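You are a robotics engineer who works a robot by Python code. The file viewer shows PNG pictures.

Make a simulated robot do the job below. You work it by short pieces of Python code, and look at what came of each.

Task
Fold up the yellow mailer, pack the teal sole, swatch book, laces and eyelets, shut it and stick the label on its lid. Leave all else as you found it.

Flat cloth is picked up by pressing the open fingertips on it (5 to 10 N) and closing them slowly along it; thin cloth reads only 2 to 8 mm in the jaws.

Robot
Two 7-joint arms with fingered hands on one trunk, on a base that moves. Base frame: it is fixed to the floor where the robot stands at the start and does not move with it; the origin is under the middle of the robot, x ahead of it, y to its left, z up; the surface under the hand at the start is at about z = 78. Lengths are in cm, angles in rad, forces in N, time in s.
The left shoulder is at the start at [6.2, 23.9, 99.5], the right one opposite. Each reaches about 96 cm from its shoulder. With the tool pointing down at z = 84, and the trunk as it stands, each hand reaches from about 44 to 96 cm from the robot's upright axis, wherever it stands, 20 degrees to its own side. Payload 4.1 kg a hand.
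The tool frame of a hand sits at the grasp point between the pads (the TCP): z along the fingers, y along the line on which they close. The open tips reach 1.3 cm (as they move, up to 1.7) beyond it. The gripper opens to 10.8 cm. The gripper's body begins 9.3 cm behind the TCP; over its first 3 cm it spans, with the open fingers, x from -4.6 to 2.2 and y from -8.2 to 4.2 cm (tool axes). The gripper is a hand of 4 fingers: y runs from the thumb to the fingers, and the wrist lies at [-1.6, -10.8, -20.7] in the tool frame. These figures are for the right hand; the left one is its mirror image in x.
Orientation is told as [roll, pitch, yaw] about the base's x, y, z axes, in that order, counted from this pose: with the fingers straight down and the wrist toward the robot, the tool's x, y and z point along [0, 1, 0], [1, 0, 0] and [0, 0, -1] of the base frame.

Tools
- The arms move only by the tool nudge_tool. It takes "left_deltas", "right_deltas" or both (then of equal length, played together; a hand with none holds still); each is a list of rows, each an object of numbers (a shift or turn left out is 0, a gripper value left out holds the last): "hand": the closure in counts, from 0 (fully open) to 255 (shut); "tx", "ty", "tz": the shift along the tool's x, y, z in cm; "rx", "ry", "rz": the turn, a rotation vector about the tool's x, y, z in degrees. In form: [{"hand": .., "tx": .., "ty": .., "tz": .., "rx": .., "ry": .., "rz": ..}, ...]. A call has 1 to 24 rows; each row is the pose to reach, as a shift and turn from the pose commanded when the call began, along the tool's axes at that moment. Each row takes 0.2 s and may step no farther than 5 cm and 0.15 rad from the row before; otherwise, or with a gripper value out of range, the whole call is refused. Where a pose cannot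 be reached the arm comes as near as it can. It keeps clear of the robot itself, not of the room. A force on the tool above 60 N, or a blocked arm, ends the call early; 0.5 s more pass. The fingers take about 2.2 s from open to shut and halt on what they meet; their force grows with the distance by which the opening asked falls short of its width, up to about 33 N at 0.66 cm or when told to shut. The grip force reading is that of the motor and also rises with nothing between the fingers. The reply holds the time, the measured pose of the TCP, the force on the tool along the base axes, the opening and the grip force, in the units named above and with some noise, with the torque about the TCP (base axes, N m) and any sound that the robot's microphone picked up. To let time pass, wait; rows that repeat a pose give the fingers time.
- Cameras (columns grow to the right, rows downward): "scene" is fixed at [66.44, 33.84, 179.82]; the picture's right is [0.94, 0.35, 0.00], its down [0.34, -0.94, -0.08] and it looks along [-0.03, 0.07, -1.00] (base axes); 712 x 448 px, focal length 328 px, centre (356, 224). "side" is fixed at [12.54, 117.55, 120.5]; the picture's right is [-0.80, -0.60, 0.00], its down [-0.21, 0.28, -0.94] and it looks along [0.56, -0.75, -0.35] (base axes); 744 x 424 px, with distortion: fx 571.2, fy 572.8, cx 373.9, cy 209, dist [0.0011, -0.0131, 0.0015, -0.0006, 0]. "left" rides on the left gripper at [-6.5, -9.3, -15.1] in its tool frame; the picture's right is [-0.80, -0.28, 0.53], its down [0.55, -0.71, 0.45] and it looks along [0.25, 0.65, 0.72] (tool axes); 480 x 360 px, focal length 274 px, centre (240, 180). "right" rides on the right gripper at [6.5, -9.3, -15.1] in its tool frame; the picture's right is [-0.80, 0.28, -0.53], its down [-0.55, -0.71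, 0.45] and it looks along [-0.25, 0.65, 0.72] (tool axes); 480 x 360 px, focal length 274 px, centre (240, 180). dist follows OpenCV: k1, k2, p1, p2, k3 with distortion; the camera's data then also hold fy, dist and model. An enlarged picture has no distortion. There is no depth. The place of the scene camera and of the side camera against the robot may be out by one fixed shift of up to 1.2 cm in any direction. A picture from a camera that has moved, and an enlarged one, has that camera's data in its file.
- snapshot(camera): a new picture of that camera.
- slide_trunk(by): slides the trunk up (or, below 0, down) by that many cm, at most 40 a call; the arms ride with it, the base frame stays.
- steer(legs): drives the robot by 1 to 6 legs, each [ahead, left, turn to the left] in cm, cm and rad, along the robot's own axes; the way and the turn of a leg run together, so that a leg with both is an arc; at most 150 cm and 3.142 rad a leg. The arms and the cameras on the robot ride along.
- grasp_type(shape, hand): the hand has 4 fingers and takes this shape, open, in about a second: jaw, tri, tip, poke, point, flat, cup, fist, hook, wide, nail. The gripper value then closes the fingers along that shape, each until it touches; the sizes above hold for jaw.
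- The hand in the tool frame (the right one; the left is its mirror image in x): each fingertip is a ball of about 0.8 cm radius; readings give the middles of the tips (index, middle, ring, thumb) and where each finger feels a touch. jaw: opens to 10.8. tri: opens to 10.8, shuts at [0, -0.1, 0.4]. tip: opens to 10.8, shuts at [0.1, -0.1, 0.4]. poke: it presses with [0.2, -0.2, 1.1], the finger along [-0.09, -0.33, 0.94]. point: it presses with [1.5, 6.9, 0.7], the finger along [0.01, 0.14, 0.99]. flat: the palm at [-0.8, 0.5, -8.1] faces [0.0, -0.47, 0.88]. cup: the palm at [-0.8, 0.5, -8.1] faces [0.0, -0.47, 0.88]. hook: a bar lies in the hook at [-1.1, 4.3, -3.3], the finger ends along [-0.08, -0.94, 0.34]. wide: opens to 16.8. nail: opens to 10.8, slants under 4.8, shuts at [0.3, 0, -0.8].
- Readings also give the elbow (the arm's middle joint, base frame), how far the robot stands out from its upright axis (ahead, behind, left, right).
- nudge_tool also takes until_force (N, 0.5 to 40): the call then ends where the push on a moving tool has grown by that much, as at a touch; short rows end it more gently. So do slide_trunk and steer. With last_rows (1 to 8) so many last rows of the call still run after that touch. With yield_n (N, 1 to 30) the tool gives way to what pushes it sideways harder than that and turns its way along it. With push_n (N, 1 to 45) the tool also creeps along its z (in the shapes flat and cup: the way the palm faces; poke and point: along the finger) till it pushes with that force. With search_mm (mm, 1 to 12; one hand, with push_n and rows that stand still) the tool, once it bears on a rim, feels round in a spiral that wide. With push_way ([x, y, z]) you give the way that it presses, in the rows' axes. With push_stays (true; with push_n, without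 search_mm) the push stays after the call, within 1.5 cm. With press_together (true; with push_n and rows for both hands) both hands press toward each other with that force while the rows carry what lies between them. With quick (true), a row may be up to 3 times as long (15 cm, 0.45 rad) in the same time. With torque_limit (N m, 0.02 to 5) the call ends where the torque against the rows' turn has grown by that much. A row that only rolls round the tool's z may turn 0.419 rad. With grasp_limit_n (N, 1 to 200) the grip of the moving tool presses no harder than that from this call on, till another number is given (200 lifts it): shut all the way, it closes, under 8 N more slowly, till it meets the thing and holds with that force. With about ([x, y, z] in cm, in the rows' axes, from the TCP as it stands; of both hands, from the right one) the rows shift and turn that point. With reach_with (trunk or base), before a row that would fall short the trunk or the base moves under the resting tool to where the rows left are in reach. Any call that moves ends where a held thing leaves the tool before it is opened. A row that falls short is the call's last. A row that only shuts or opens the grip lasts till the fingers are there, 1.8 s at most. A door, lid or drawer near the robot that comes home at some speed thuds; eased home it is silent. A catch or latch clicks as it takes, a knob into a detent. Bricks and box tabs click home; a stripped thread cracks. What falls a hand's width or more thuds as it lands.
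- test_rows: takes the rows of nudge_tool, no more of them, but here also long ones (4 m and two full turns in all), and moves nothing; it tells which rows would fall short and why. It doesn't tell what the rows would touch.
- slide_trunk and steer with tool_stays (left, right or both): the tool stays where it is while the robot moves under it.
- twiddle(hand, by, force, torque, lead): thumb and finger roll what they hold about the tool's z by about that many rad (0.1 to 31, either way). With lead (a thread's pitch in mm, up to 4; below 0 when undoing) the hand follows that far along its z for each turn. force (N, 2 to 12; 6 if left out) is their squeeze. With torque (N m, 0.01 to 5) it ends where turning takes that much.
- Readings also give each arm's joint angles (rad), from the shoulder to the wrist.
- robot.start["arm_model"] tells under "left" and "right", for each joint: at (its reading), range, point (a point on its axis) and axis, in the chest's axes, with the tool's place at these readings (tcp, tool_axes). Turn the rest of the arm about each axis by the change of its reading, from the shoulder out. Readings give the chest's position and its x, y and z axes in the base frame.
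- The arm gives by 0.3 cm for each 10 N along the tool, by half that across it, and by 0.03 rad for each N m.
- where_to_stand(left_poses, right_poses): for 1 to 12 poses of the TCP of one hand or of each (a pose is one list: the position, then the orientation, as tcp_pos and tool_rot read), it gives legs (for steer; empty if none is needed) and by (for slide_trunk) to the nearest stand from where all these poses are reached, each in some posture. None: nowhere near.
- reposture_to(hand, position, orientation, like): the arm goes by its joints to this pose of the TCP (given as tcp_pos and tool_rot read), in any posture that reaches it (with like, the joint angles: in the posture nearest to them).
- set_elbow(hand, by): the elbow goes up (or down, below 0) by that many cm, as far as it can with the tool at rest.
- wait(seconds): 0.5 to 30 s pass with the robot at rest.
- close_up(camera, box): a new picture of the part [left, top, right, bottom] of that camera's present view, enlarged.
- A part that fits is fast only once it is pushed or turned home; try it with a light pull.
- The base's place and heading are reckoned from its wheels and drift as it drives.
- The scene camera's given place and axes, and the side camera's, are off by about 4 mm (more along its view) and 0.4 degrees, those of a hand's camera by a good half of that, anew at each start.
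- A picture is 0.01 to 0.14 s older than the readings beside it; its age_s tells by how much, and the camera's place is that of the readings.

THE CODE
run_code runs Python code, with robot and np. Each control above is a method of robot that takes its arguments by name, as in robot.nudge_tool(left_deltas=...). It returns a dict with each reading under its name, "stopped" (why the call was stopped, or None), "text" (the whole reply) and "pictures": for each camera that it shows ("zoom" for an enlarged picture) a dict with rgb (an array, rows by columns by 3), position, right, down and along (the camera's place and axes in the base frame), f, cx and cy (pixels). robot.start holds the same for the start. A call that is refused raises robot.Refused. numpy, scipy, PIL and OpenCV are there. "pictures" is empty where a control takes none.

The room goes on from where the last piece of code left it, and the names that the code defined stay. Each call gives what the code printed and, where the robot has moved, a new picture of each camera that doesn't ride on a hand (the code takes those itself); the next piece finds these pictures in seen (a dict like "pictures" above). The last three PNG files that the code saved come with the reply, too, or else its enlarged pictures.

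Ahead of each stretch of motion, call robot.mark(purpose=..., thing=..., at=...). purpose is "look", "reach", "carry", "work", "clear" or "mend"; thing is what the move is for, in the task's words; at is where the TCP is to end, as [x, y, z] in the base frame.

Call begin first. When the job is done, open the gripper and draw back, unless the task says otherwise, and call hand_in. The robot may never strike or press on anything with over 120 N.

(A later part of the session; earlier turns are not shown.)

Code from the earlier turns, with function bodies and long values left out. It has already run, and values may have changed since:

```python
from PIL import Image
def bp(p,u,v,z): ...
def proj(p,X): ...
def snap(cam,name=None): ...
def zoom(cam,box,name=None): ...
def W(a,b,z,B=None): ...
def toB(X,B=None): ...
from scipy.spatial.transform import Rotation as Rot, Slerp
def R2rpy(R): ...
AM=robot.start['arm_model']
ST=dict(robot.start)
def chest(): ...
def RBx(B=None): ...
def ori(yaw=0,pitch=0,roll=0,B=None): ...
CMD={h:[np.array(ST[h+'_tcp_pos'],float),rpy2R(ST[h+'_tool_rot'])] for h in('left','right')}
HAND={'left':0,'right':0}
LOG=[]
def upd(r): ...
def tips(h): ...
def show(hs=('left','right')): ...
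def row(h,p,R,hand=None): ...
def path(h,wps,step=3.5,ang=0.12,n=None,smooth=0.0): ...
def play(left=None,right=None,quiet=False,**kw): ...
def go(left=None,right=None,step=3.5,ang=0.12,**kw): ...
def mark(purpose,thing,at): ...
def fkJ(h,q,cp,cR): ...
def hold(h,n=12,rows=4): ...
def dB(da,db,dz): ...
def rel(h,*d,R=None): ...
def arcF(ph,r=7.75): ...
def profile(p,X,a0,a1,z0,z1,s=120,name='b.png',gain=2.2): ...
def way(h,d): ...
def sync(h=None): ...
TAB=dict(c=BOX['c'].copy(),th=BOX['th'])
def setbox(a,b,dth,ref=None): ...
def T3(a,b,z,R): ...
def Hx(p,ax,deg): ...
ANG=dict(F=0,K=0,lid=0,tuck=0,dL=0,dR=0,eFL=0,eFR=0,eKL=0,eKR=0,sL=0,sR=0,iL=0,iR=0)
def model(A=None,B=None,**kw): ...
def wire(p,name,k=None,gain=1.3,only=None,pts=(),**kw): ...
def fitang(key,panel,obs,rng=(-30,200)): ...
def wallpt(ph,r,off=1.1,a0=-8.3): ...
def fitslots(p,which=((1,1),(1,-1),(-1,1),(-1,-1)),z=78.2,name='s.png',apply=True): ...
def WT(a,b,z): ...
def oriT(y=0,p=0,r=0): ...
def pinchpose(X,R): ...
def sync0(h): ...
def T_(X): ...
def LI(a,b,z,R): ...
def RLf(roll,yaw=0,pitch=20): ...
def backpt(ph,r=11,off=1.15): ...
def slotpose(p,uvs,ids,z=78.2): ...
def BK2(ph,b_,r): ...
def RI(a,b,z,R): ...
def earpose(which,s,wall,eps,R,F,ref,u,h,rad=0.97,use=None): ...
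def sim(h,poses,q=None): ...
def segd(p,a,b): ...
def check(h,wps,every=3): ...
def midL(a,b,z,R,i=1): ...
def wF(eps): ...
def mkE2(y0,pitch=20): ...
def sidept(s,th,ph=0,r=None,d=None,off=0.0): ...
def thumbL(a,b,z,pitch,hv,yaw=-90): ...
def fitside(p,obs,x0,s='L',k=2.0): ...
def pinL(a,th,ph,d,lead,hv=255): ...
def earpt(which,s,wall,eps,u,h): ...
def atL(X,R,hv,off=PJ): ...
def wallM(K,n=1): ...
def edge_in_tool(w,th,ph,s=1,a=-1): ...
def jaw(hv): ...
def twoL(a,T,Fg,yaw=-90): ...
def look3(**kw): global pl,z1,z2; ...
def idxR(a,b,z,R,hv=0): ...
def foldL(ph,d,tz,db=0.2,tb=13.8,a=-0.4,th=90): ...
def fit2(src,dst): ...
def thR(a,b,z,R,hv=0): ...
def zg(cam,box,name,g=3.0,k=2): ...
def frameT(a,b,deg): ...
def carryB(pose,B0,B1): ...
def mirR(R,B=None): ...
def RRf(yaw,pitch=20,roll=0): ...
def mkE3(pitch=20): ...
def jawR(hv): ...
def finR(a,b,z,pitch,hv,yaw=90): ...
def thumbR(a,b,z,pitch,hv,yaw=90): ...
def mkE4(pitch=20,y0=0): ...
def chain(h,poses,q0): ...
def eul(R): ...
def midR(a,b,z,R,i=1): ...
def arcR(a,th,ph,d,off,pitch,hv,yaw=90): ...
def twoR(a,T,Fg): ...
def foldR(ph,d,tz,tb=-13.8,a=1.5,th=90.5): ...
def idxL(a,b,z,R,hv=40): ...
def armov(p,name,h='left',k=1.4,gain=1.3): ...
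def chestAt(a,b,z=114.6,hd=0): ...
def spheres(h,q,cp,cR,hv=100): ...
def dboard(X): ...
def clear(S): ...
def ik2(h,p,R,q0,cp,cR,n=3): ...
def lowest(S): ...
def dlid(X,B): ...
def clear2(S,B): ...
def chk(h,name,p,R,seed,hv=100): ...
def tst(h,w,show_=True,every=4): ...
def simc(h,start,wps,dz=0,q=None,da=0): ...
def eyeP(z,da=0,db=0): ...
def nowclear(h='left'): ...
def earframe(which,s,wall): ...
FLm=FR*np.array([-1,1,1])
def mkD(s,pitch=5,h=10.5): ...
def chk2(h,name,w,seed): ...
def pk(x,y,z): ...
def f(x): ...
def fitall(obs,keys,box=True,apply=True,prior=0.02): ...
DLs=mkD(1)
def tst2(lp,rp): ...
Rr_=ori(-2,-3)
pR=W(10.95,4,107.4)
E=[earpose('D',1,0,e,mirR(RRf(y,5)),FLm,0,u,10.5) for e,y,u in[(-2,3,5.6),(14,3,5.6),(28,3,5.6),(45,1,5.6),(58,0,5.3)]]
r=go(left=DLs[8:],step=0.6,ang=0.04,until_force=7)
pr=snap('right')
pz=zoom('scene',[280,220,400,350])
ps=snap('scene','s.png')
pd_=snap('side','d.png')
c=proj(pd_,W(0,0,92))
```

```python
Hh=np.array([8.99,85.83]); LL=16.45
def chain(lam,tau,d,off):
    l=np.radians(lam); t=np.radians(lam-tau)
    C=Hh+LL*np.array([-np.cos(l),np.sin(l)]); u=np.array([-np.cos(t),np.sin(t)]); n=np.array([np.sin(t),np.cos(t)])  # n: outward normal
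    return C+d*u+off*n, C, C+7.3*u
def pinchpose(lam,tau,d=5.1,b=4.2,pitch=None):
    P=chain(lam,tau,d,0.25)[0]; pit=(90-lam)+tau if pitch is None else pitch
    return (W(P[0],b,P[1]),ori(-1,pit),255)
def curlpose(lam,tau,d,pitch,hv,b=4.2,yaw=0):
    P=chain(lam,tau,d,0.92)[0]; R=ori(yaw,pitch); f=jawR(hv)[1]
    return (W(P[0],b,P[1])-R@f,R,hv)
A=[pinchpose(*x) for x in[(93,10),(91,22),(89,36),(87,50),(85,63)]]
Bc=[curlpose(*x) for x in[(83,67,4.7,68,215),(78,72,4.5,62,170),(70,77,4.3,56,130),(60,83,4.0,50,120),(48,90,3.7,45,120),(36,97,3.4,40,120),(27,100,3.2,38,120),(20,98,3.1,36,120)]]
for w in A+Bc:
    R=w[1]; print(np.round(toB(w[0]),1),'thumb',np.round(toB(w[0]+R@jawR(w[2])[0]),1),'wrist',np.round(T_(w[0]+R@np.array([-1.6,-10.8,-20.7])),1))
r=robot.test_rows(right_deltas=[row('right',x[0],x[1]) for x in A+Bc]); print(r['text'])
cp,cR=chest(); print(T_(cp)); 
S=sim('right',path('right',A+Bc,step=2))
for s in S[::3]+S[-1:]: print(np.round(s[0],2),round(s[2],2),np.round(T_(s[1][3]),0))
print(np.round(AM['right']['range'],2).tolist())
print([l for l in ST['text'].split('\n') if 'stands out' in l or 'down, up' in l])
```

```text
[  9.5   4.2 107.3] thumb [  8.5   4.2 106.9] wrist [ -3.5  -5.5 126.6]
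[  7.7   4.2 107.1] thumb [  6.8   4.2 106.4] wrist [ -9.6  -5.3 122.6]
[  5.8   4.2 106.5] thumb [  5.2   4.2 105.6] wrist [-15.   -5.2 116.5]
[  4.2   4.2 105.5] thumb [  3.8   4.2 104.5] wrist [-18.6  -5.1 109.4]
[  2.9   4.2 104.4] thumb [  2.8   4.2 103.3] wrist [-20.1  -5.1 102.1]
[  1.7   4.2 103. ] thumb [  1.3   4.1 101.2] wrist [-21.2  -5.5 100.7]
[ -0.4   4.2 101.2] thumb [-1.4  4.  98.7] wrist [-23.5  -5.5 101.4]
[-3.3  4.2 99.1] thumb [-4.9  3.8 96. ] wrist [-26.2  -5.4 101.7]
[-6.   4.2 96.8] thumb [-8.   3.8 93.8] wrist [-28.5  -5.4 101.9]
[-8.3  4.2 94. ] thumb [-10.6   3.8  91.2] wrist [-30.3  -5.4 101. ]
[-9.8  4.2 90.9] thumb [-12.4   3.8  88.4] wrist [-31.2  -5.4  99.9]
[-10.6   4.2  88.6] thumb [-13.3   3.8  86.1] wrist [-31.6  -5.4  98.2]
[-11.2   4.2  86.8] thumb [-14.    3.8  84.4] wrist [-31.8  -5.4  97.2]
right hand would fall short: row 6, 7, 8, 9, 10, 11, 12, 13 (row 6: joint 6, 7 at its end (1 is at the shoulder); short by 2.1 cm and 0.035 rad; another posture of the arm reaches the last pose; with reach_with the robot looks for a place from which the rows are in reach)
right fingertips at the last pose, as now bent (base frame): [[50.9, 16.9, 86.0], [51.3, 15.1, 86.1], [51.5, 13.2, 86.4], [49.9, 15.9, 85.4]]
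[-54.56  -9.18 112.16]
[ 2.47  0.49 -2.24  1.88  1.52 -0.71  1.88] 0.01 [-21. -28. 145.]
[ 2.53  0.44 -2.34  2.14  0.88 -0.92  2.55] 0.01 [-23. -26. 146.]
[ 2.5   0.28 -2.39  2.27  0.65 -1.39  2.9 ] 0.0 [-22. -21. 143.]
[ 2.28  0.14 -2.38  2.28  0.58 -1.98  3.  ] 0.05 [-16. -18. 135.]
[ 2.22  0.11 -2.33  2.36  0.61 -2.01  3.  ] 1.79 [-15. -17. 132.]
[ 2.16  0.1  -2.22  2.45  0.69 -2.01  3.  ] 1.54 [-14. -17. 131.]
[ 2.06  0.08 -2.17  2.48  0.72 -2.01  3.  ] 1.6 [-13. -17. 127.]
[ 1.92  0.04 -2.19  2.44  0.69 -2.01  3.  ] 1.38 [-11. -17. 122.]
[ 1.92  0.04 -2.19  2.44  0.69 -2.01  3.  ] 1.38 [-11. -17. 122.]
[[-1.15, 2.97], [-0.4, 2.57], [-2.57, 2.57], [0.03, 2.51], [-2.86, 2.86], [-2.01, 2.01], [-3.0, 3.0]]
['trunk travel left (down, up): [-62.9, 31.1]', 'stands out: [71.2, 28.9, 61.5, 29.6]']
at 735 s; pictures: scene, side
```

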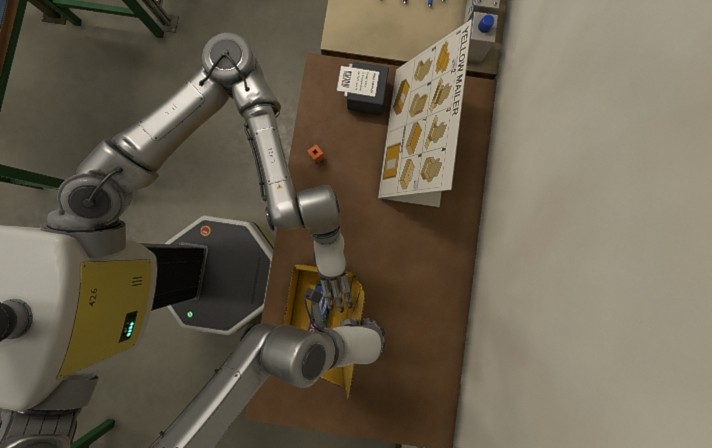

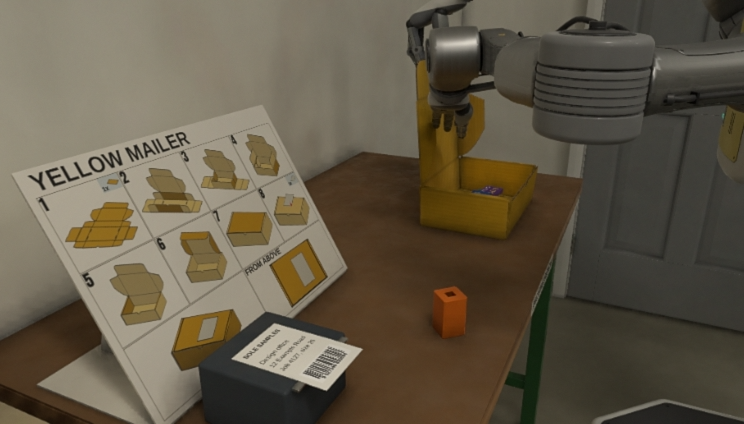

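```python
def swivel(h,q,p,R,dz_target,cp,cR):
    q=np.array(q,float); rg=np.array(AM[h]['range']); z0=fkJ(h,q,cp,cR)[3][3][2]
    for it in range(400):
        pp,RR,J,pts=fkJ(h,q,cp,cR); N=np.linalg.svd(J)[2][-1]
        dz=fkJ(h,q+0.01*N,cp,cR)[3][3][2]-pts[3][2]; want=z0+dz_target-pts[3][2]
        if abs(want)<0.3: break
        qn=q+0.02*N*np.sign(dz*want)
        for _ in range(3):
            pp,RR,J,_p=fkJ(h,qn,cp,cR); e=np.r_[p-pp,20*Rot.from_matrix(R@RR.T).as_rotvec()]
            qn=qn+J.T@np.linalg.solve(J@J.T+0.1*np.eye(6),e)
        if np.any(qn<rg[:,0]+.03) or np.any(qn>rg[:,1]-.03): break
        q=qn
    return q,fkJ(h,q,cp,cR)[3][3]
def simshift(h,poses,q,sh):
    cp0=ST['chest position']; ST['chest position']=list(np.array(cp0)+sh)
    try: return sim(h,poses,q)
    finally: ST['chest position']=cp0
rg=np.array(AM['right']['range']); P=path('right',A+Bc,step=2)
cp,cR=chest()
for da,db,dz in[(0,0,0),(-8,0,0),(0,0,10),(-8,0,10),(-12,0,0),(0,0,-8),(-10,0,-8)]:
    sh=RBx(TAB)@np.array([da,db,dz],float)
    q=np.array(ST['right_joint angles'])
    for t in np.linspace(0,1,6)[1:]: q=simshift('right',[CMD['right']],q,sh*t)[0][0]
    for de in(0,-8,-16,-24,-32):
        q2,el=swivel('right',q,*CMD['right'],de,cp+sh,cR)
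        S=simshift('right',P,q2,sh); qs=np.array([s[0] for s in S])
        print((da,db,dz),de,'elb',np.round(T_(el),0),'q0',np.round(q2,1),'err',round(max(s[2] for s in S),2),'marg',np.round(np.minimum(qs-rg[:,0],rg[:,1]-qs).min(0),1),'end',np.round(qs[-1],1),'min|q6|',np.round(abs(qs[:,5]).min(),2))
```

```text
(0, 0, 0) 0 elb [-19. -29. 143.] q0 [ 2.4  0.5 -2.1  1.7  1.7 -0.8  1.6] err 2.25 marg [0.4 0.4 0.2 0.  1.3 0.  0. ] end [ 1.9  0.  -2.2  2.4  0.7 -2.   3. ] min|q6| 0.7
(0, 0, 0) -8 elb [-13. -36. 135.] q0 [ 2.1  0.6 -1.7  1.8  1.5 -1.2  1.6] err 2.25 marg [0.7 0.4 0.2 0.  1.6 0.  0. ] end [ 1.9  0.  -2.2  2.4  0.7 -2.   3. ] min|q6| 1.18
(0, 0, 0) -16 elb [-10. -38. 127.] q0 [ 1.8  0.6 -1.4  1.7  1.3 -1.5  1.6] err 6.83 marg [0.8 0.4 0.2 0.  1.7 0.  0. ] end [ 1.9  0.  -2.2  2.4  0.7 -2.   3. ] min|q6| 1.48
(0, 0, 0) -24 elb [ -8. -37. 119.] q0 [ 1.6  0.5 -1.1  1.7  1.1 -1.7  1.5] err 3.39 marg [1.4 0.5 0.8 0.3 1.9 0.  1. ] end [ 0.6  0.1 -1.4  2.2 -0.8 -2.   1.2] min|q6| 1.72
(0, 0, 0) -32 elb [ -7. -34. 111.] q0 [ 1.4  0.4 -0.8  1.7  0.9 -2.   1.3] err 0.56 marg [1.6 0.5 1.  0.3 2.1 0.  1.3] end [ 0.6  0.1 -1.4  2.2 -0.8 -2.   1.2] min|q6| 1.95
(-8, 0, 0) 0 elb [-23. -28. 138.] q0 [ 2.2  0.4 -2.1  1.4  1.8 -0.9  1.4] err 0.03 marg [0.5 0.5 0.  0.2 1.2 0.2 0. ] end [ 2.   0.1 -2.3  2.3  0.6 -1.7  3. ] min|q6| 0.65
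(-8, 0, 0) -8 elb [-18. -34. 130.] q0 [ 1.9  0.5 -1.6  1.4  1.4 -1.2  1.4] err 0.65 marg [1.  0.7 0.4 0.2 1.6 0.  0.4] end [ 1.7  0.3 -2.1  2.3  0.3 -2.   2.6] min|q6| 1.19
(-8, 0, 0) -16 elb [-16. -34. 122.] q0 [ 1.7  0.5 -1.2  1.4  1.2 -1.5  1.3] err 2.27 marg [1.3 0.7 0.7 0.3 1.8 0.  0.9] end [ 1.1  0.3 -1.6  2.2 -0.2 -2.   1.8] min|q6| 1.49
(-8, 0, 0) -24 elb [-15. -32. 114.] q0 [ 1.5  0.3 -0.9  1.4  0.9 -1.7  1.2] err 0.25 marg [1.5 0.7 1.  0.4 2.1 0.  1.3] end [ 1.   0.3 -1.5  2.1 -0.4 -2.   1.7] min|q6| 1.73
(-8, 0, 0) -32 elb [-17. -23. 106.] q0 [ 1.4  0.  -0.4  1.2  0.3 -1.9  0.8] err 0.0 marg [1.7 0.4 1.4 0.4 1.9 0.1 1.7] end [ 0.5  0.1 -1.2  2.  -0.7 -1.7  1.1] min|q6| 1.42
(0, 0, 10) 0 elb [-16. -27. 149.] q0 [ 2.3  0.4 -2.3  1.8  1.5 -0.7  1.9] err 5.77 marg [0.6 0.3 0.1 0.2 1.7 0.  0. ] end [ 1.7 -0.1 -2.4  2.2  0.5 -2.   3. ] min|q6| 0.66
(0, 0, 10) -8 elb [-11. -35. 141.] q0 [ 2.   0.6 -1.9  1.8  1.3 -1.1  1.8] err 5.77 marg [0.9 0.3 0.1 0.2 1.8 0.  0. ] end [ 1.7 -0.1 -2.4  2.2  0.5 -2.   3. ] min|q6| 1.1
(0, 0, 10) -16 elb [ -9. -38. 133.] q0 [ 1.7  0.6 -1.5  1.8  1.2 -1.4  1.7] err 7.51 marg [1.2 0.7 0.4 0.4 1.9 0.  0.6] end [ 0.7  0.3 -1.7  2.  -0.7 -2.   1.7] min|q6| 1.38
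(0, 0, 10) -24 elb [ -8. -39. 125.] q0 [ 1.5  0.5 -1.3  1.8  1.  -1.6  1.6] err 2.09 marg [1.4 0.7 0.7 0.4 2.  0.  0.9] end [ 0.7  0.3 -1.7  2.  -0.7 -2.   1.7] min|q6| 1.6
(0, 0, 10) -32 elb [ -8. -37. 117.] q0 [ 1.3  0.4 -1.   1.8  0.8 -1.8  1.4] err 0.41 marg [1.7 0.7 0.8 0.4 2.1 0.  1.1] end [ 0.7  0.3 -1.7  2.  -0.7 -2.   1.7] min|q6| 1.79
(-8, 0, 10) 0 elb [-21. -27. 144.] q0 [ 2.2  0.4 -2.2  1.5  1.7 -0.7  1.6] err 0.03 marg [0.7 0.4 0.  0.4 1.5 0.  0. ] end [ 1.8 -0.  -2.4  2.1  0.5 -1.8  3. ] min|q6| 0.61
(-8, 0, 10) -8 elb [-17. -34. 136.] q0 [ 1.9  0.5 -1.8  1.5  1.3 -1.1  1.6] err 1.11 marg [1.1 0.6 0.3 0.4 1.7 0.  0.4] end [ 1.5  0.2 -2.2  2.1  0.2 -1.9  2.6] min|q6| 1.07
(-8, 0, 10) -16 elb [-16. -36. 128.] q0 [ 1.6  0.5 -1.4  1.5  1.1 -1.4  1.5] err 0.44 marg [1.3 0.7 0.6 0.5 1.9 0.  0.8] end [ 1.2  0.3 -1.9  2.  -0.2 -2.   2.2] min|q6| 1.35
(-8, 0, 10) -24 elb [-15. -34. 120.] q0 [ 1.4  0.4 -1.1  1.4  0.9 -1.6  1.3] err 0.0 marg [1.6 0.7 0.8 0.5 2.1 0.1 1.1] end [ 0.9  0.3 -1.7  1.9 -0.4 -1.9  1.9] min|q6| 1.57
(-8, 0, 10) -32 elb [-17. -29. 112.] q0 [ 1.3  0.2 -0.7  1.4  0.5 -1.8  1. ] err 0.0 marg [1.7 0.6 1.1 0.6 1.9 0.3 1.3] end [ 0.6  0.3 -1.4  1.9 -0.7 -1.7  1.5] min|q6| 1.54
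(-12, 0, 0) 0 elb [-25. -26. 135.] q0 [ 2.2  0.4 -2.1  1.2  1.9 -0.9  1.2] err 0.03 marg [0.6 0.5 0.  0.3 1.2 0.3 0. ] end [ 2.1  0.1 -2.4  2.2  0.6 -1.6  3. ] min|q6| 0.62
(-12, 0, 0) -8 elb [-21. -31. 127.] q0 [ 1.9  0.4 -1.5  1.2  1.4 -1.3  1.3] err 0.01 marg [1.1 0.8 0.5 0.3 1.6 0.1 0.7] end [ 1.5  0.4 -2.   2.2  0.2 -1.9  2.3] min|q6| 1.2
(-12, 0, 0) -16 elb [-20. -31. 119.] q0 [ 1.7  0.4 -1.1  1.2  1.  -1.5  1.1] err 0.01 marg [1.4 0.8 0.9 0.4 1.9 0.1 1.1] end [ 1.1  0.4 -1.6  2.1 -0.2 -1.9  1.8] min|q6| 1.52
(-12, 0, 0) -24 elb [-20. -25. 111.] q0 [ 1.5  0.1 -0.6  1.1  0.6 -1.7  0.9] err 0.01 marg [1.6 0.6 1.3 0.5 2.1 0.2 1.5] end [ 0.7  0.2 -1.2  2.  -0.5 -1.7  1.3] min|q6| 1.47
(-12, 0, 0) -32 elb [-23. -18. 108.] q0 [ 1.5 -0.1 -0.1  1.   0.  -1.8  0.6] err 0.01 marg [1.5 0.2 1.7 0.6 1.8 0.2 1.8] end [ 0.3 -0.1 -0.9  1.9 -0.8 -1.4  0.9] min|q6| 1.05
(0, 0, -8) 0 elb [-21. -30. 137.] q0 [ 2.4  0.6 -2.1  1.6  1.9 -0.9  1.4] err 2.49 marg [0.3 0.6 0.2 0.  1.1 0.1 0. ] end [ 2.1  0.2 -2.1  2.5  0.8 -1.9  3. ] min|q6| 0.75
(0, 0, -8) -8 elb [-14. -36. 129.] q0 [ 2.1  0.6 -1.6  1.6  1.6 -1.3  1.5] err 2.27 marg [0.7 0.6 0.3 0.  1.4 0.  0.1] end [ 2.1  0.2 -2.   2.5  0.8 -2.   3. ] min|q6| 1.28
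(0, 0, -8) -16 elb [-10. -37. 121.] q0 [ 1.9  0.6 -1.2  1.6  1.3 -1.6  1.5] err 5.26 marg [0.7 0.6 0.4 0.  1.6 0.  0.1] end [ 2.1  0.2 -2.   2.5  0.8 -2.   3. ] min|q6| 1.61
(0, 0, -8) -24 elb [ -8. -35. 113.] q0 [ 1.7  0.5 -0.9  1.6  1.1 -1.9  1.4] err 2.98 marg [1.3 0.3 1.  0.3 1.8 0.  1.2] end [ 0.6 -0.1 -1.2  2.2 -0.9 -2.   0.9] min|q6| 1.87
(0, 0, -8) -32 elb [ -7. -33. 110.] q0 [ 1.6  0.4 -0.8  1.6  1.  -2.   1.3] err 1.8 marg [1.4 0.3 1.1 0.3 2.  0.  1.3] end [ 0.6 -0.1 -1.2  2.2 -0.9 -2.   0.9] min|q6| 1.97
(-10, 0, -8) 0 elb [-26. -27. 130.] q0 [ 2.3  0.4 -2.   1.2  2.  -1.   1.1] err 0.03 marg [0.4 0.6 0.  0.2 1.  0.3 0. ] end [ 2.3  0.2 -2.3  2.4  0.7 -1.5  3. ] min|q6| 0.67
(-10, 0, -8) -8 elb [-21. -31. 122.] q0 [ 2.   0.5 -1.4  1.2  1.5 -1.4  1.2] err 0.01 marg [1.  0.8 0.6 0.2 1.5 0.  0.7] end [ 1.6  0.4 -1.8  2.3  0.3 -2.   2.3] min|q6| 1.31
(-10, 0, -8) -16 elb [-18. -30. 114.] q0 [ 1.7  0.4 -1.   1.1  1.1 -1.7  1.1] err 2.16 marg [1.3 0.7 1.  0.3 1.9 0.  1.2] end [ 1.1  0.3 -1.4  2.2 -0.2 -2.   1.6] min|q6| 1.65
(-10, 0, -8) -24 elb [-19. -21. 106.] q0 [ 1.6  0.  -0.4  1.   0.4 -1.9  0.8] err 0.01 marg [1.5 0.4 1.5 0.4 2.1 0.1 1.8] end [ 0.7  0.1 -1.1  2.1 -0.6 -1.9  1. ] min|q6| 1.45
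(-10, 0, -8) -32 elb [-21. -17. 106.] q0 [ 1.6 -0.1 -0.1  0.9  0.  -1.9  0.6] err 0.01 marg [1.5 0.3 1.7 0.4 1.9 0.1 2. ] end [ 0.5 -0.1 -0.9  2.1 -0.8 -1.6  0.7] min|q6| 1.21
at 735 s; pictures: none, as the robot has not moved
```

```python
for da,db in[(8,0),(12,0),(15,0),(12,-6)]:
    sh=RBx(TAB)@np.array([da,db,0.])
    w=[(CMD['right'][0]+sh,CMD['right'][1])]+[(x[0]+sh,x[1]) for x in A+Bc]
    r=robot.test_rows(right_deltas=[row('right',x[0],x[1]) for x in w]); print(da,db,r['text'].split('\n')[0])
# left: withdrawal and rim pose
def rimpose(a,b,z,R): return (W(a,b,z)-R@FLm[1],R)
Rr=RLf(0,0,0)
wl=[DLs[8],DLs[6],(DLs[5][0]+dB(-1,1.5,0),DLs[5][1]),rimpose(-0.5,13.0,90.0,Rr),rimpose(-0.5,12.7,87.6,Rr)]
tst('left',wl)
for w in wl: print(np.round(toB(w[0]+FLm@w[1].T),1).tolist())
for da in(12,15):
    sh=RBx(TAB)@np.array([da,0,0.])
    r=robot.test_rows(left_deltas=[row('left',x[0],x[1]) for x in wl]+[row('left',wl[-1][0]+sh,Rr)]); print(da,r['text'].split('\n')[0])
```

```text
8 0 every row is in reach
12 0 every row is in reach
15 0 every row is in reach
12 -6 every row is in reach
every row is in reach
    [[2.2, 1.8, -0.9, -0.3], [1.9, 2.1, -1.1, -0.8], [2.0, 2.0, -1.1, -0.8], [2.0, 1.9, -1.0, -0.8]] err 0.0 {'board': (14.9, 'tip'), 'wall': (34.6, 'wrist'), 'lid': (1.7, 'fing')}
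[[1.8, 7.2, 96.4], [4.5, 6.7, 96.1], [6.4, 8.2, 96.6], [0.3, 12.0, 96.7]]
[[2.4, 11.7, 97.0], [5.0, 10.8, 96.7], [7.2, 12.0, 97.3], [1.7, 16.6, 97.4]]
[[2.0, 15.2, 97.0], [4.6, 14.1, 96.7], [6.8, 15.0, 97.2], [1.8, 20.2, 97.3]]
[[-3.0, 14.2, 90.4], [-0.5, 13.0, 90.0], [1.8, 13.9, 90.6], [-3.1, 19.1, 91.1]]
[[-3.0, 13.9, 88.0], [-0.5, 12.7, 87.6], [1.8, 13.6, 88.2], [-3.1, 18.8, 88.7]]
12 every row is in reach
15 every row is in reach
at 735 s; pictures: scene, side
```

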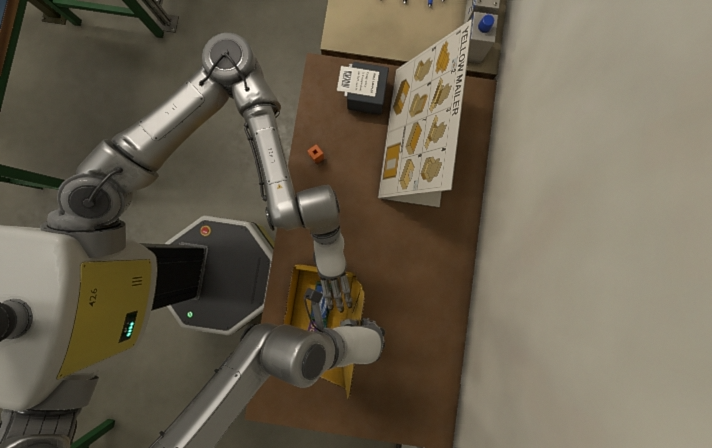

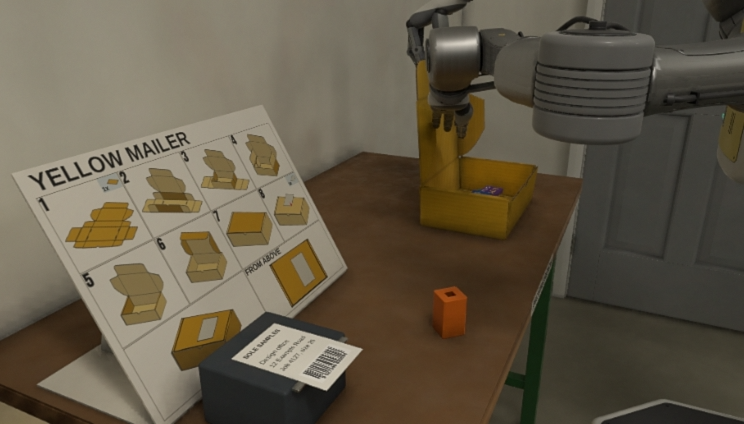

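```python
mark('work','yellow mailer (left dust flap)',CMD['left'][0])
r=robot.wait(seconds=2.0); upd(r)
mark('reach','yellow mailer (left wall, to hold it)',wl[3][0])
go(left=wl[:4],step=3.0)
show()
ps=snap('scene'); pl=snap('left','l.png')
c=proj(ps,W(0,0,88))
zs=zg('scene',[int(c[0]-80),int(c[1]-60),int(c[0]+80),int(c[1]+60)],'zs.png',g=1.5,k=1)
c=proj(pd_,W(0,0,92))
zd=zg('side',[int(c[0]-110),int(c[1]-100),int(c[0]+110),int(c[1]+70)],'zd.png',g=1.5,k=1)
```

```text
t 739.2 stopped: None
left box [-1.63 24.07 88.2 ] cmd [-1.7  24.4  88.05] F(box) [ 0.1 -0.2  0.5] w 10.38 grip 0.0 q [ 1.01  1.33 -0.97  2.05  1.98 -1.05 -0.78] elb [-27.  56. 112.]
   tips [[-3.02, 13.7, 91.01], [-0.57, 12.58, 90.28], [1.94, 13.59, 90.87], [-3.0, 18.63, 91.22]]
   > right_still pressing with: 15
   > right_touch: [[0.9, -0.18, 0.36], [-1.15, -0.11, 0.31], [-2.7, -0.03, 0.01], [0.11, -0.52, 0.15]]
   > left joints allow a turn about the tool's z of: [2.793, -2.967]
t 739.2 stopped: None
left box [-1.63 24.07 88.2 ] cmd [-1.7  24.4  88.05] F(box) [ 0.1 -0.2  0.5] w 10.38 grip 0.0 q [ 1.01  1.33 -0.97  2.05  1.98 -1.05 -0.78] elb [-27.  56. 112.]
   tips [[-3.02, 13.7, 91.01], [-0.57, 12.58, 90.28], [1.94, 13.59, 90.87], [-3.0, 18.63, 91.22]]
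right box [ 10.88   4.37 107.35] cmd [ 10.95   4.   107.4 ] F(box) [ 1.3 -1.9 14.5] w 0.0 grip 32.9 q [ 2.4   0.51 -2.15  1.76  1.74 -0.79  1.64] elb [-20. -21. 143.]
   tips [[11.11, 5.2, 106.94], [11.32, 3.29, 106.95], [11.31, 1.64, 107.34], [9.9, 4.51, 107.24]]
   > right_still pressing with: 15
   > right_touch: [[0.9, -0.18, 0.36], [-1.15, -0.11, 0.31], [-2.7, -0.03, 0.01], [0.11, -0.52, 0.15]]
   > left joints allow a turn about the tool's z of: [2.793, -2.967]
at 739 s; pictures: scene, side, l.png, zs.png, zd.png
```

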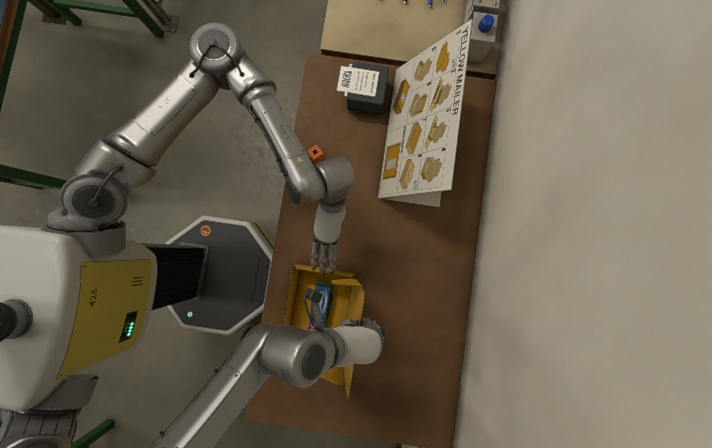

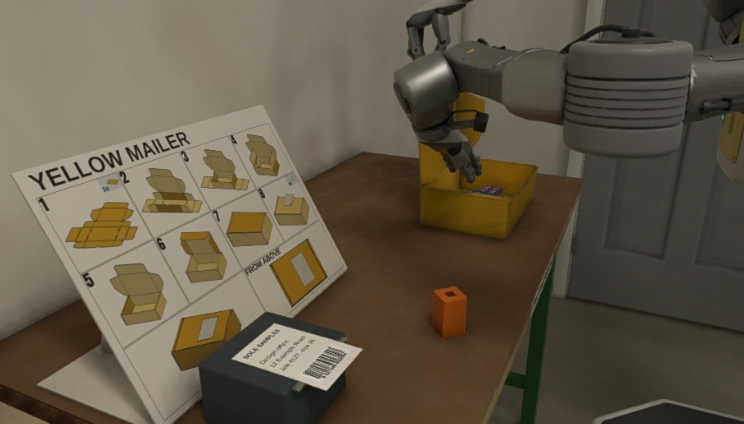

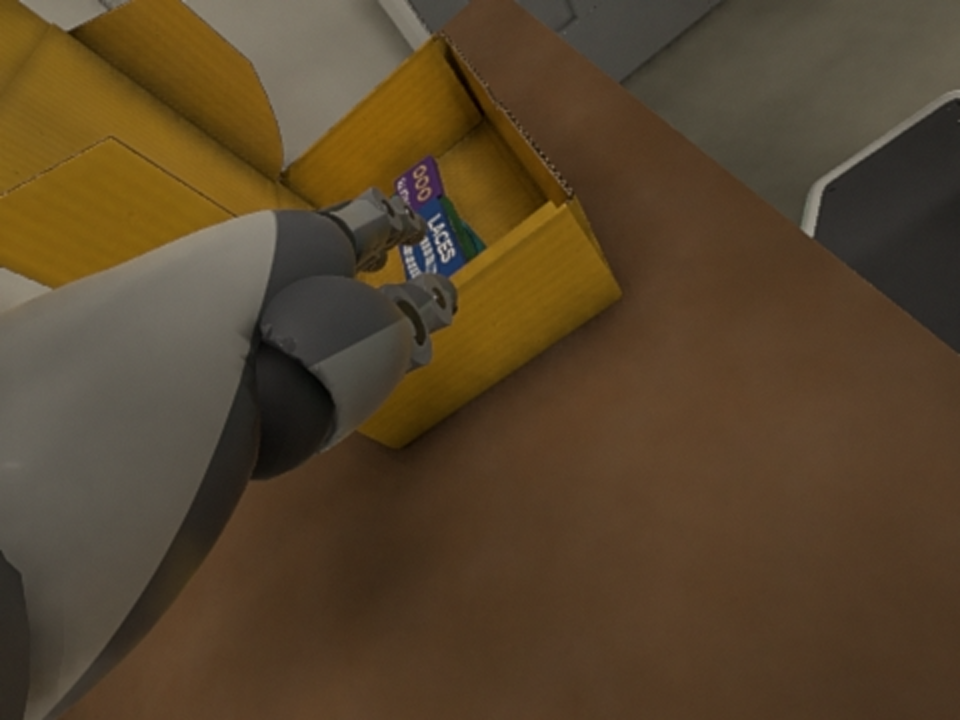

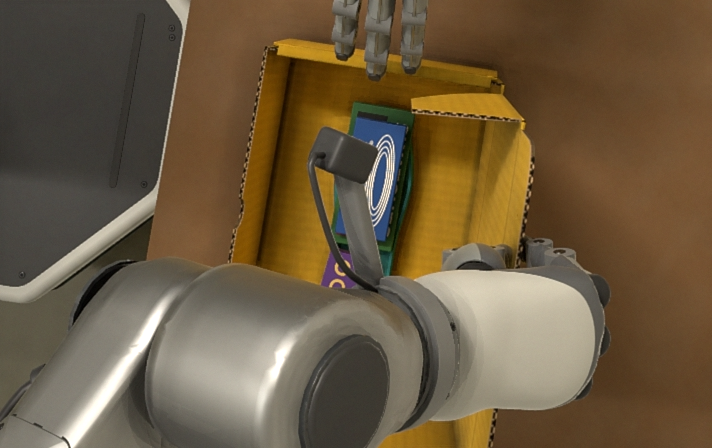

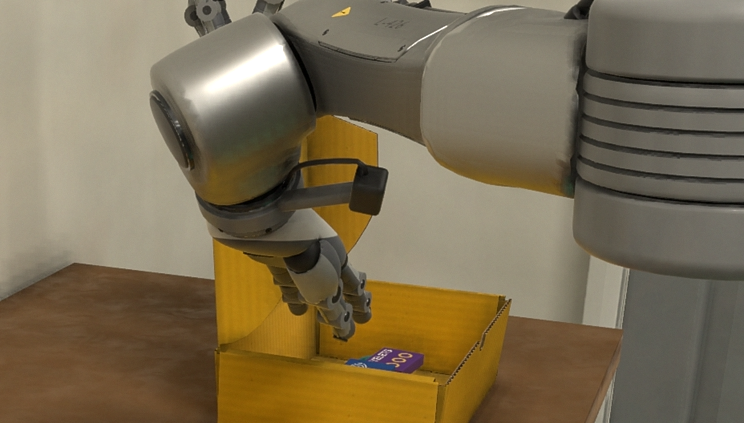

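```python
zs=zg('scene',[270,250,380,330],'zs.png',g=1.5,k=1)
wire(zs,'w1.png',k=1.4,only=['dL','dR','lid','base','F','K','sL'],dL=100)
wire(pl,'w2.png',only=['dL','dR','lid','base','F','K','sL','sR'],dL=100)
pr=snap('right'); wire(pr,'w3.png',only=['dL','dR','lid','base','F','K','sL','sR','tuck'],dL=100)
```

```text
at 739 s; pictures: w1.png, w2.png, w3.png
```

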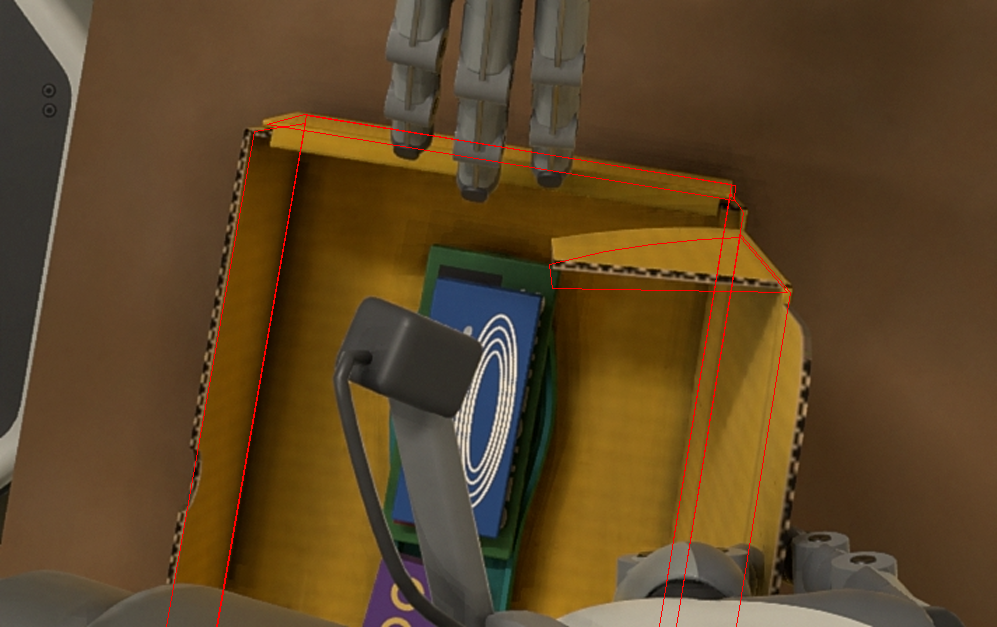

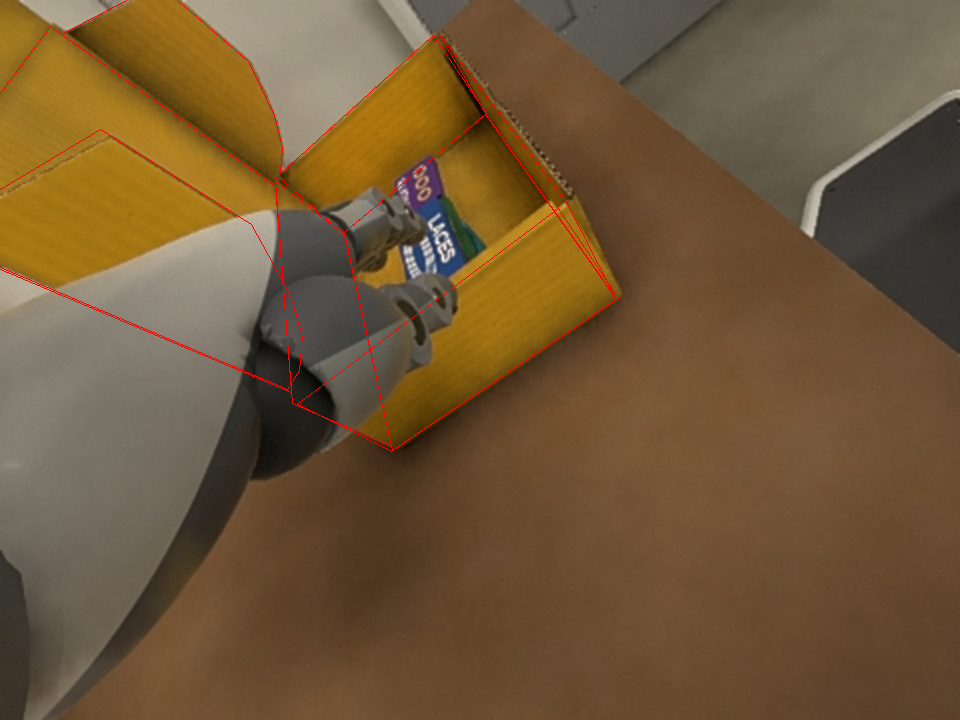

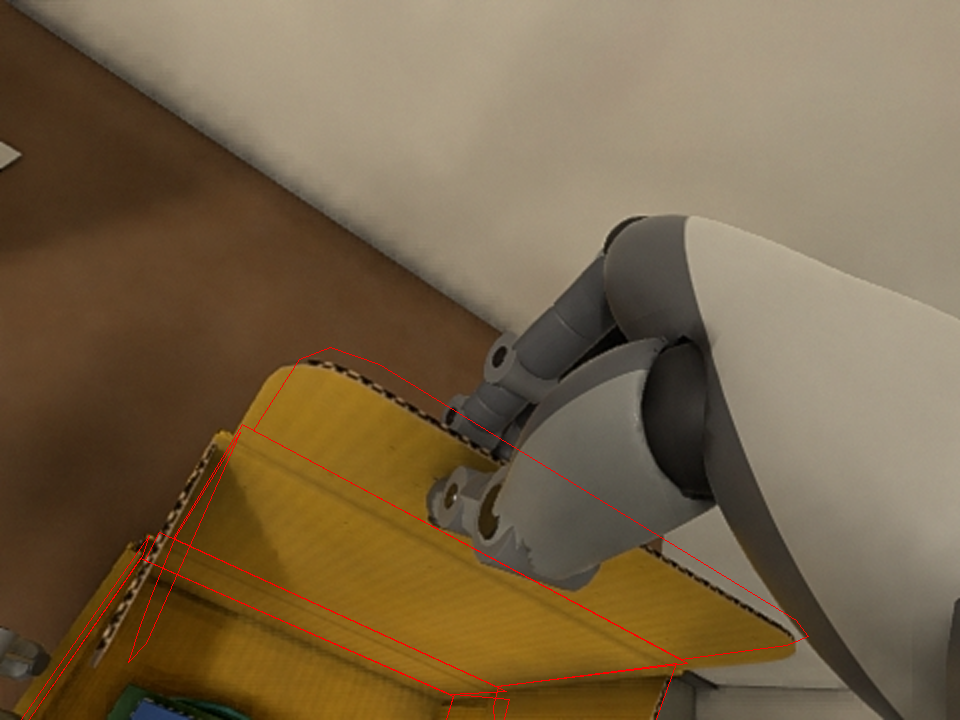

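```python
ANG['dL']=95
print('start in TAB',T_(np.zeros(3)),np.degrees(TAB['th']))
print([l for l in ST['text'].split('\n') if 'base' in l or 'heading' in l])
for uv in[(100,430),(60,445),(0,175),(55,185),(140,30),(160,15)]:
    print(uv,[np.round(T_(bp(ps,*uv,z))[:2],0).tolist() for z in(0,20,70)])
Image.fromarray(np.asarray(robot.start['pictures']['scene']['rgb']).astype(np.uint8)).save('st.png')
print(sorted(set((round(T_(np.r_[l['chest position'][:2],0])[0]/3)*3,round(T_(np.r_[l['chest position'][:2],0])[1]/3)*3) for l in LOG if 'chest position' in l)))
```

```text
start in TAB [-63.83  -9.15   0.  ] 11.7
['robot x, y, heading: [9.24, 1.49, 0.203]']
(100, 430) [[-111.0, -102.0], [-97.0, -90.0], [-64.0, -58.0]]
(60, 445) [[-130.0, -113.0], [-114.0, -99.0], [-76.0, -65.0]]
(0, 175) [[-194.0, 22.0], [-171.0, 21.0], [-115.0, 18.0]]
(55, 185) [[-162.0, 21.0], [-143.0, 20.0], [-96.0, 17.0]]
(140, 30) [[-134.0, 117.0], [-118.0, 105.0], [-79.0, 76.0]]
(160, 15) [[-124.0, 128.0], [-109.0, 115.0], [-73.0, 82.0]]
[(-66, 0), (-63, -9), (-54, -9), (-42, -12), (-42, -9)]
at 739 s; pictures: st.png
```

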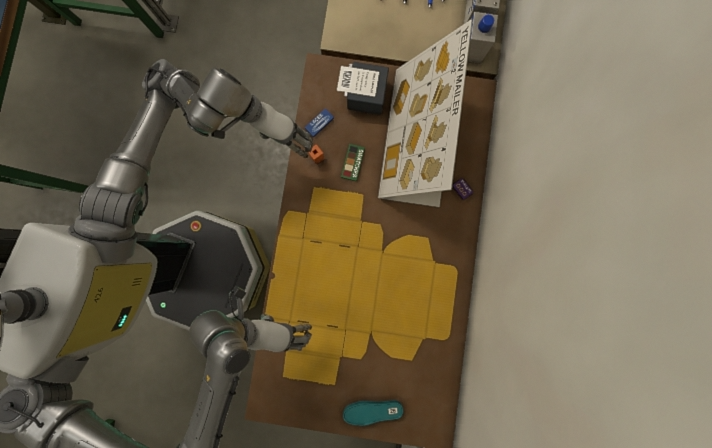

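```python
mark('reach','yellow mailer (room to shut the lid)',CMD['right'][0])
r=robot.steer(legs=[[-11,0,0]],tool_stays='both'); upd(r); show()
print(T_(np.array(ST['chest position'])))
zs=zg('scene',[270,250,380,330],'zs.png',g=1.5,k=1)
wire(zs,'w1.png',k=1.4,only=['dL','dR','lid','base','F','K','sL'],pts=tips('left'))
pl=snap('left'); wire(pl,'w2.png',only=['dL','dR','lid','base','F','K','sL','sR'])
pr=snap('right'); wire(pr,'w3.png',only=['dL','dR','lid','base','F','K','sL','sR','tuck'])
```

```text
t 742.8 stopped: None
left box [-1.83 24.07 88.05] cmd [-1.7  24.4  88.05] F(box) [ 0.1 -0.4  0.6] w 10.38 grip 0.0 q [ 1.11  1.09 -0.97  1.61  1.99 -1.23 -0.93] elb [-31.  50. 110.]
   tips [[-3.2, 13.68, 90.81], [-0.75, 12.56, 90.05], [1.76, 13.57, 90.63], [-3.17, 18.61, 91.04]]
right box [ 10.76   4.3  107.4 ] cmd [ 10.95   4.   107.4 ] F(box) [ 0.9  0.  14.2] w 0.0 grip 33.4 q [ 2.18  0.41 -2.06  1.3   1.83 -0.9   1.3 ] elb [-25. -19. 136.]
   tips [[11.08, 5.02, 107.02], [11.19, 3.21, 107.0], [11.18, 1.56, 107.39], [9.77, 4.44, 107.29]]
   > right_still pressing with: 15
   > right_touch: [[0.77, -0.18, 0.36], [-1.09, -0.06, 0.27], [-2.72, -0.14, 0.0], [0.04, -0.42, 0.17]]
[-65.62  -9.08 112.16]
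at 743 s; pictures: scene, side, w1.png, w2.png, w3.png
```

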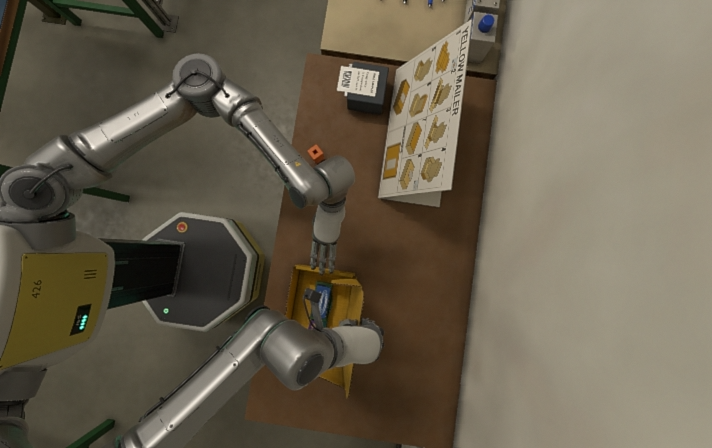

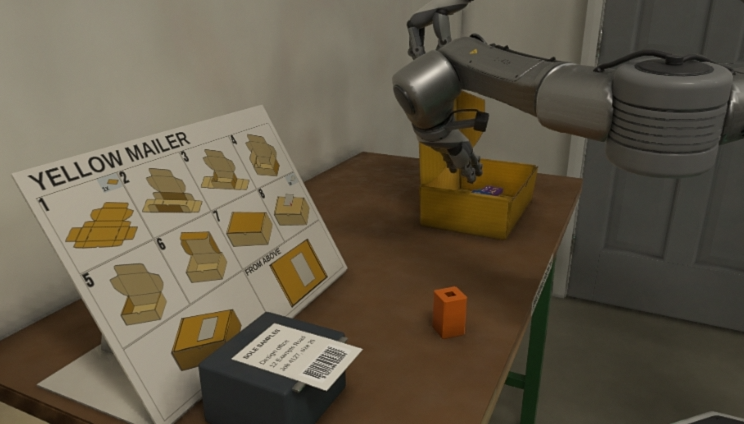

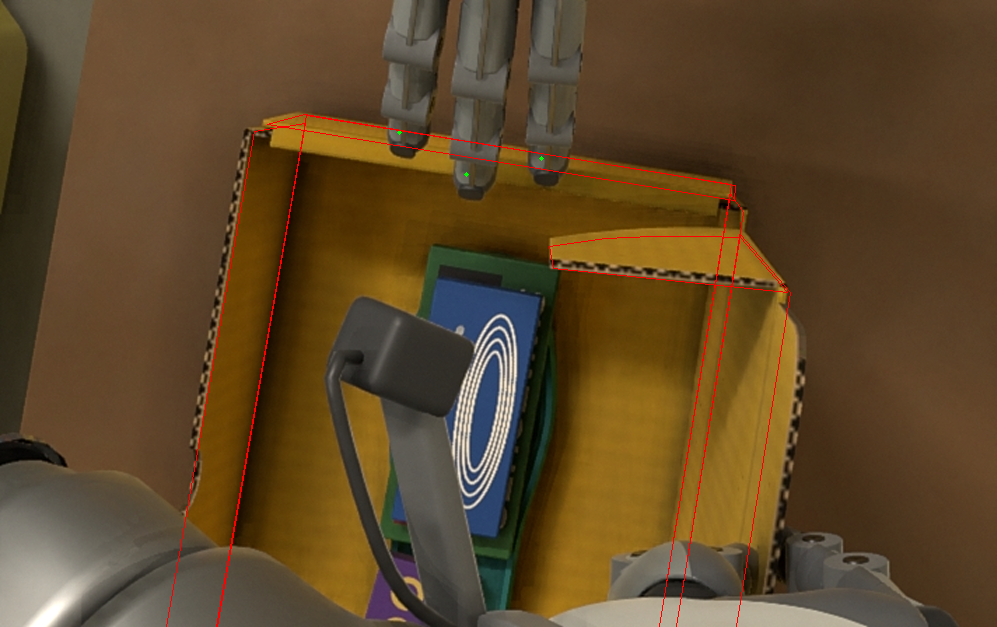

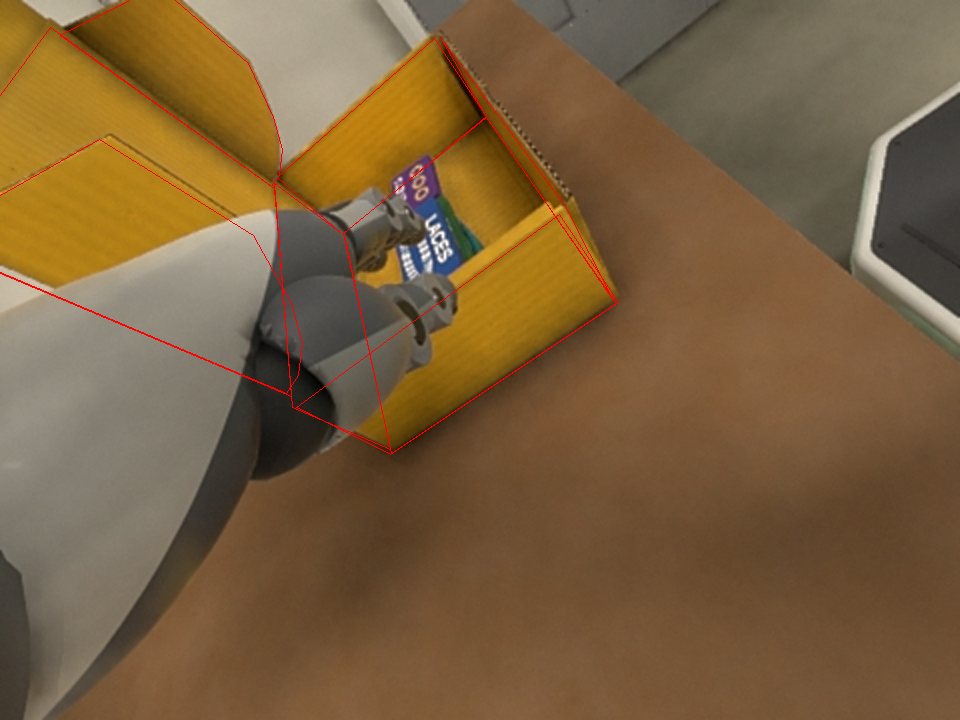

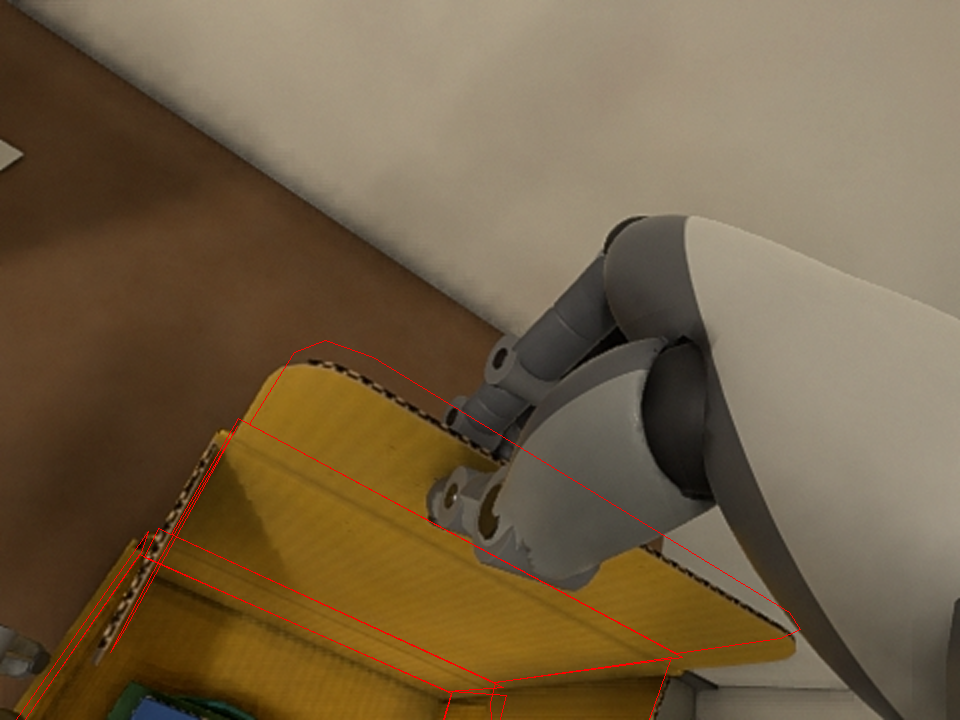

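```python
sync0('left'); p0,R0=CMD['left']; t=toB(tips('left')[1]); print(t)
d1=dB(0,12.8-t[1],87.5-t[2]); d2=dB(0,12.8-t[1],86.2-t[2])
mark('work','yellow mailer (hold by the left wall)',p0+d2+dB(0,0,0.6))
play(left=[(p0+d1,R0,HAND['left']),(p0+(d1+d2)/2,R0,HAND['left']),(p0+d2,R0,HAND['left'])],until_force=4)
r=robot.nudge_tool(left_deltas=[{'tz':0.0}]*5,push_n=18,push_way=way('left',(0,0,-1)),push_stays=True); upd(r); sync('left'); show()
zs=zg('scene',[290,255,360,299],'zs.png',g=1.5,k=1)
wire(zs,'w1.png',k=1.4,only=['dL','lid','base','F','K','sL'],pts=tips('left'))
```

```text
[-0.75342801 12.56294739 90.05302377]
t 744.8 stopped: None
left box [-1.81 24.27 84.32] cmd [-1.83 24.3  84.2 ] F(box) [-0.8  1.5  2.5] w 10.38 grip 0.1 q [ 1.05  1.06 -0.97  1.59  1.96 -1.2  -0.97] elb [-32.  50. 108.]
   tips [[-3.19, 13.9, 87.17], [-0.7, 12.69, 86.68], [1.76, 13.79, 87.0], [-3.17, 18.84, 87.36]]
   > left_touch: [-, [1.13, 11.66, -1.77], -, -]
   > right_still pressing with: 15
   > right_touch: [[0.86, -0.17, 0.45], [-1.02, -0.12, 0.33], [-2.66, 0.0, -0.05], [0.16, -0.51, 0.21]]
   > left joints allow a turn about the tool's z of: [2.269, -3.491]
t 746.3 stopped: None
left box [-1.81 24.32 83.36] cmd [-1.79 24.24 82.97] F(box) [-0.8  4.8 10.9] w 10.38 grip 0.0 q [ 1.02  1.05 -0.95  1.57  1.98 -1.18 -1.02] elb [-32.  50. 107.]
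   tips [[-3.18, 14.06, 86.57], [-0.73, 12.53, 86.49], [1.78, 13.95, 86.44], [-3.17, 19.0, 86.58]]
right box [ 10.74   4.28 107.38] cmd [ 10.95   4.   107.4 ] F(box) [ 1.9 -0.8 15.3] w 0.0 grip 33.7 q [ 2.18  0.41 -2.06  1.29  1.83 -0.9   1.3 ] elb [-25. -19. 136.]
   tips [[11.07, 5.0, 107.0], [11.18, 3.19, 106.99], [11.17, 1.54, 107.37], [9.76, 4.42, 107.26]]
   > left_mean force: [-1.35, 4.08, 8.7]
   > left_still pressing with: 18
   > left_touch: [-, [1.09, 11.97, -2.09], -, -]
   > right_mean force: [1.36, -0.53, 14.04]
   > right_still pressing with: 15
   > right_touch: [[0.86, -0.23, 0.42], [-1.09, -0.11, 0.32], [-2.72, -0.04, -0.02], [0.12, -0.48, 0.19]]
   > left joints allow a turn about the tool's z of: [2.269, -3.491]
at 746 s; pictures: scene, side, zs.png, w1.png
```

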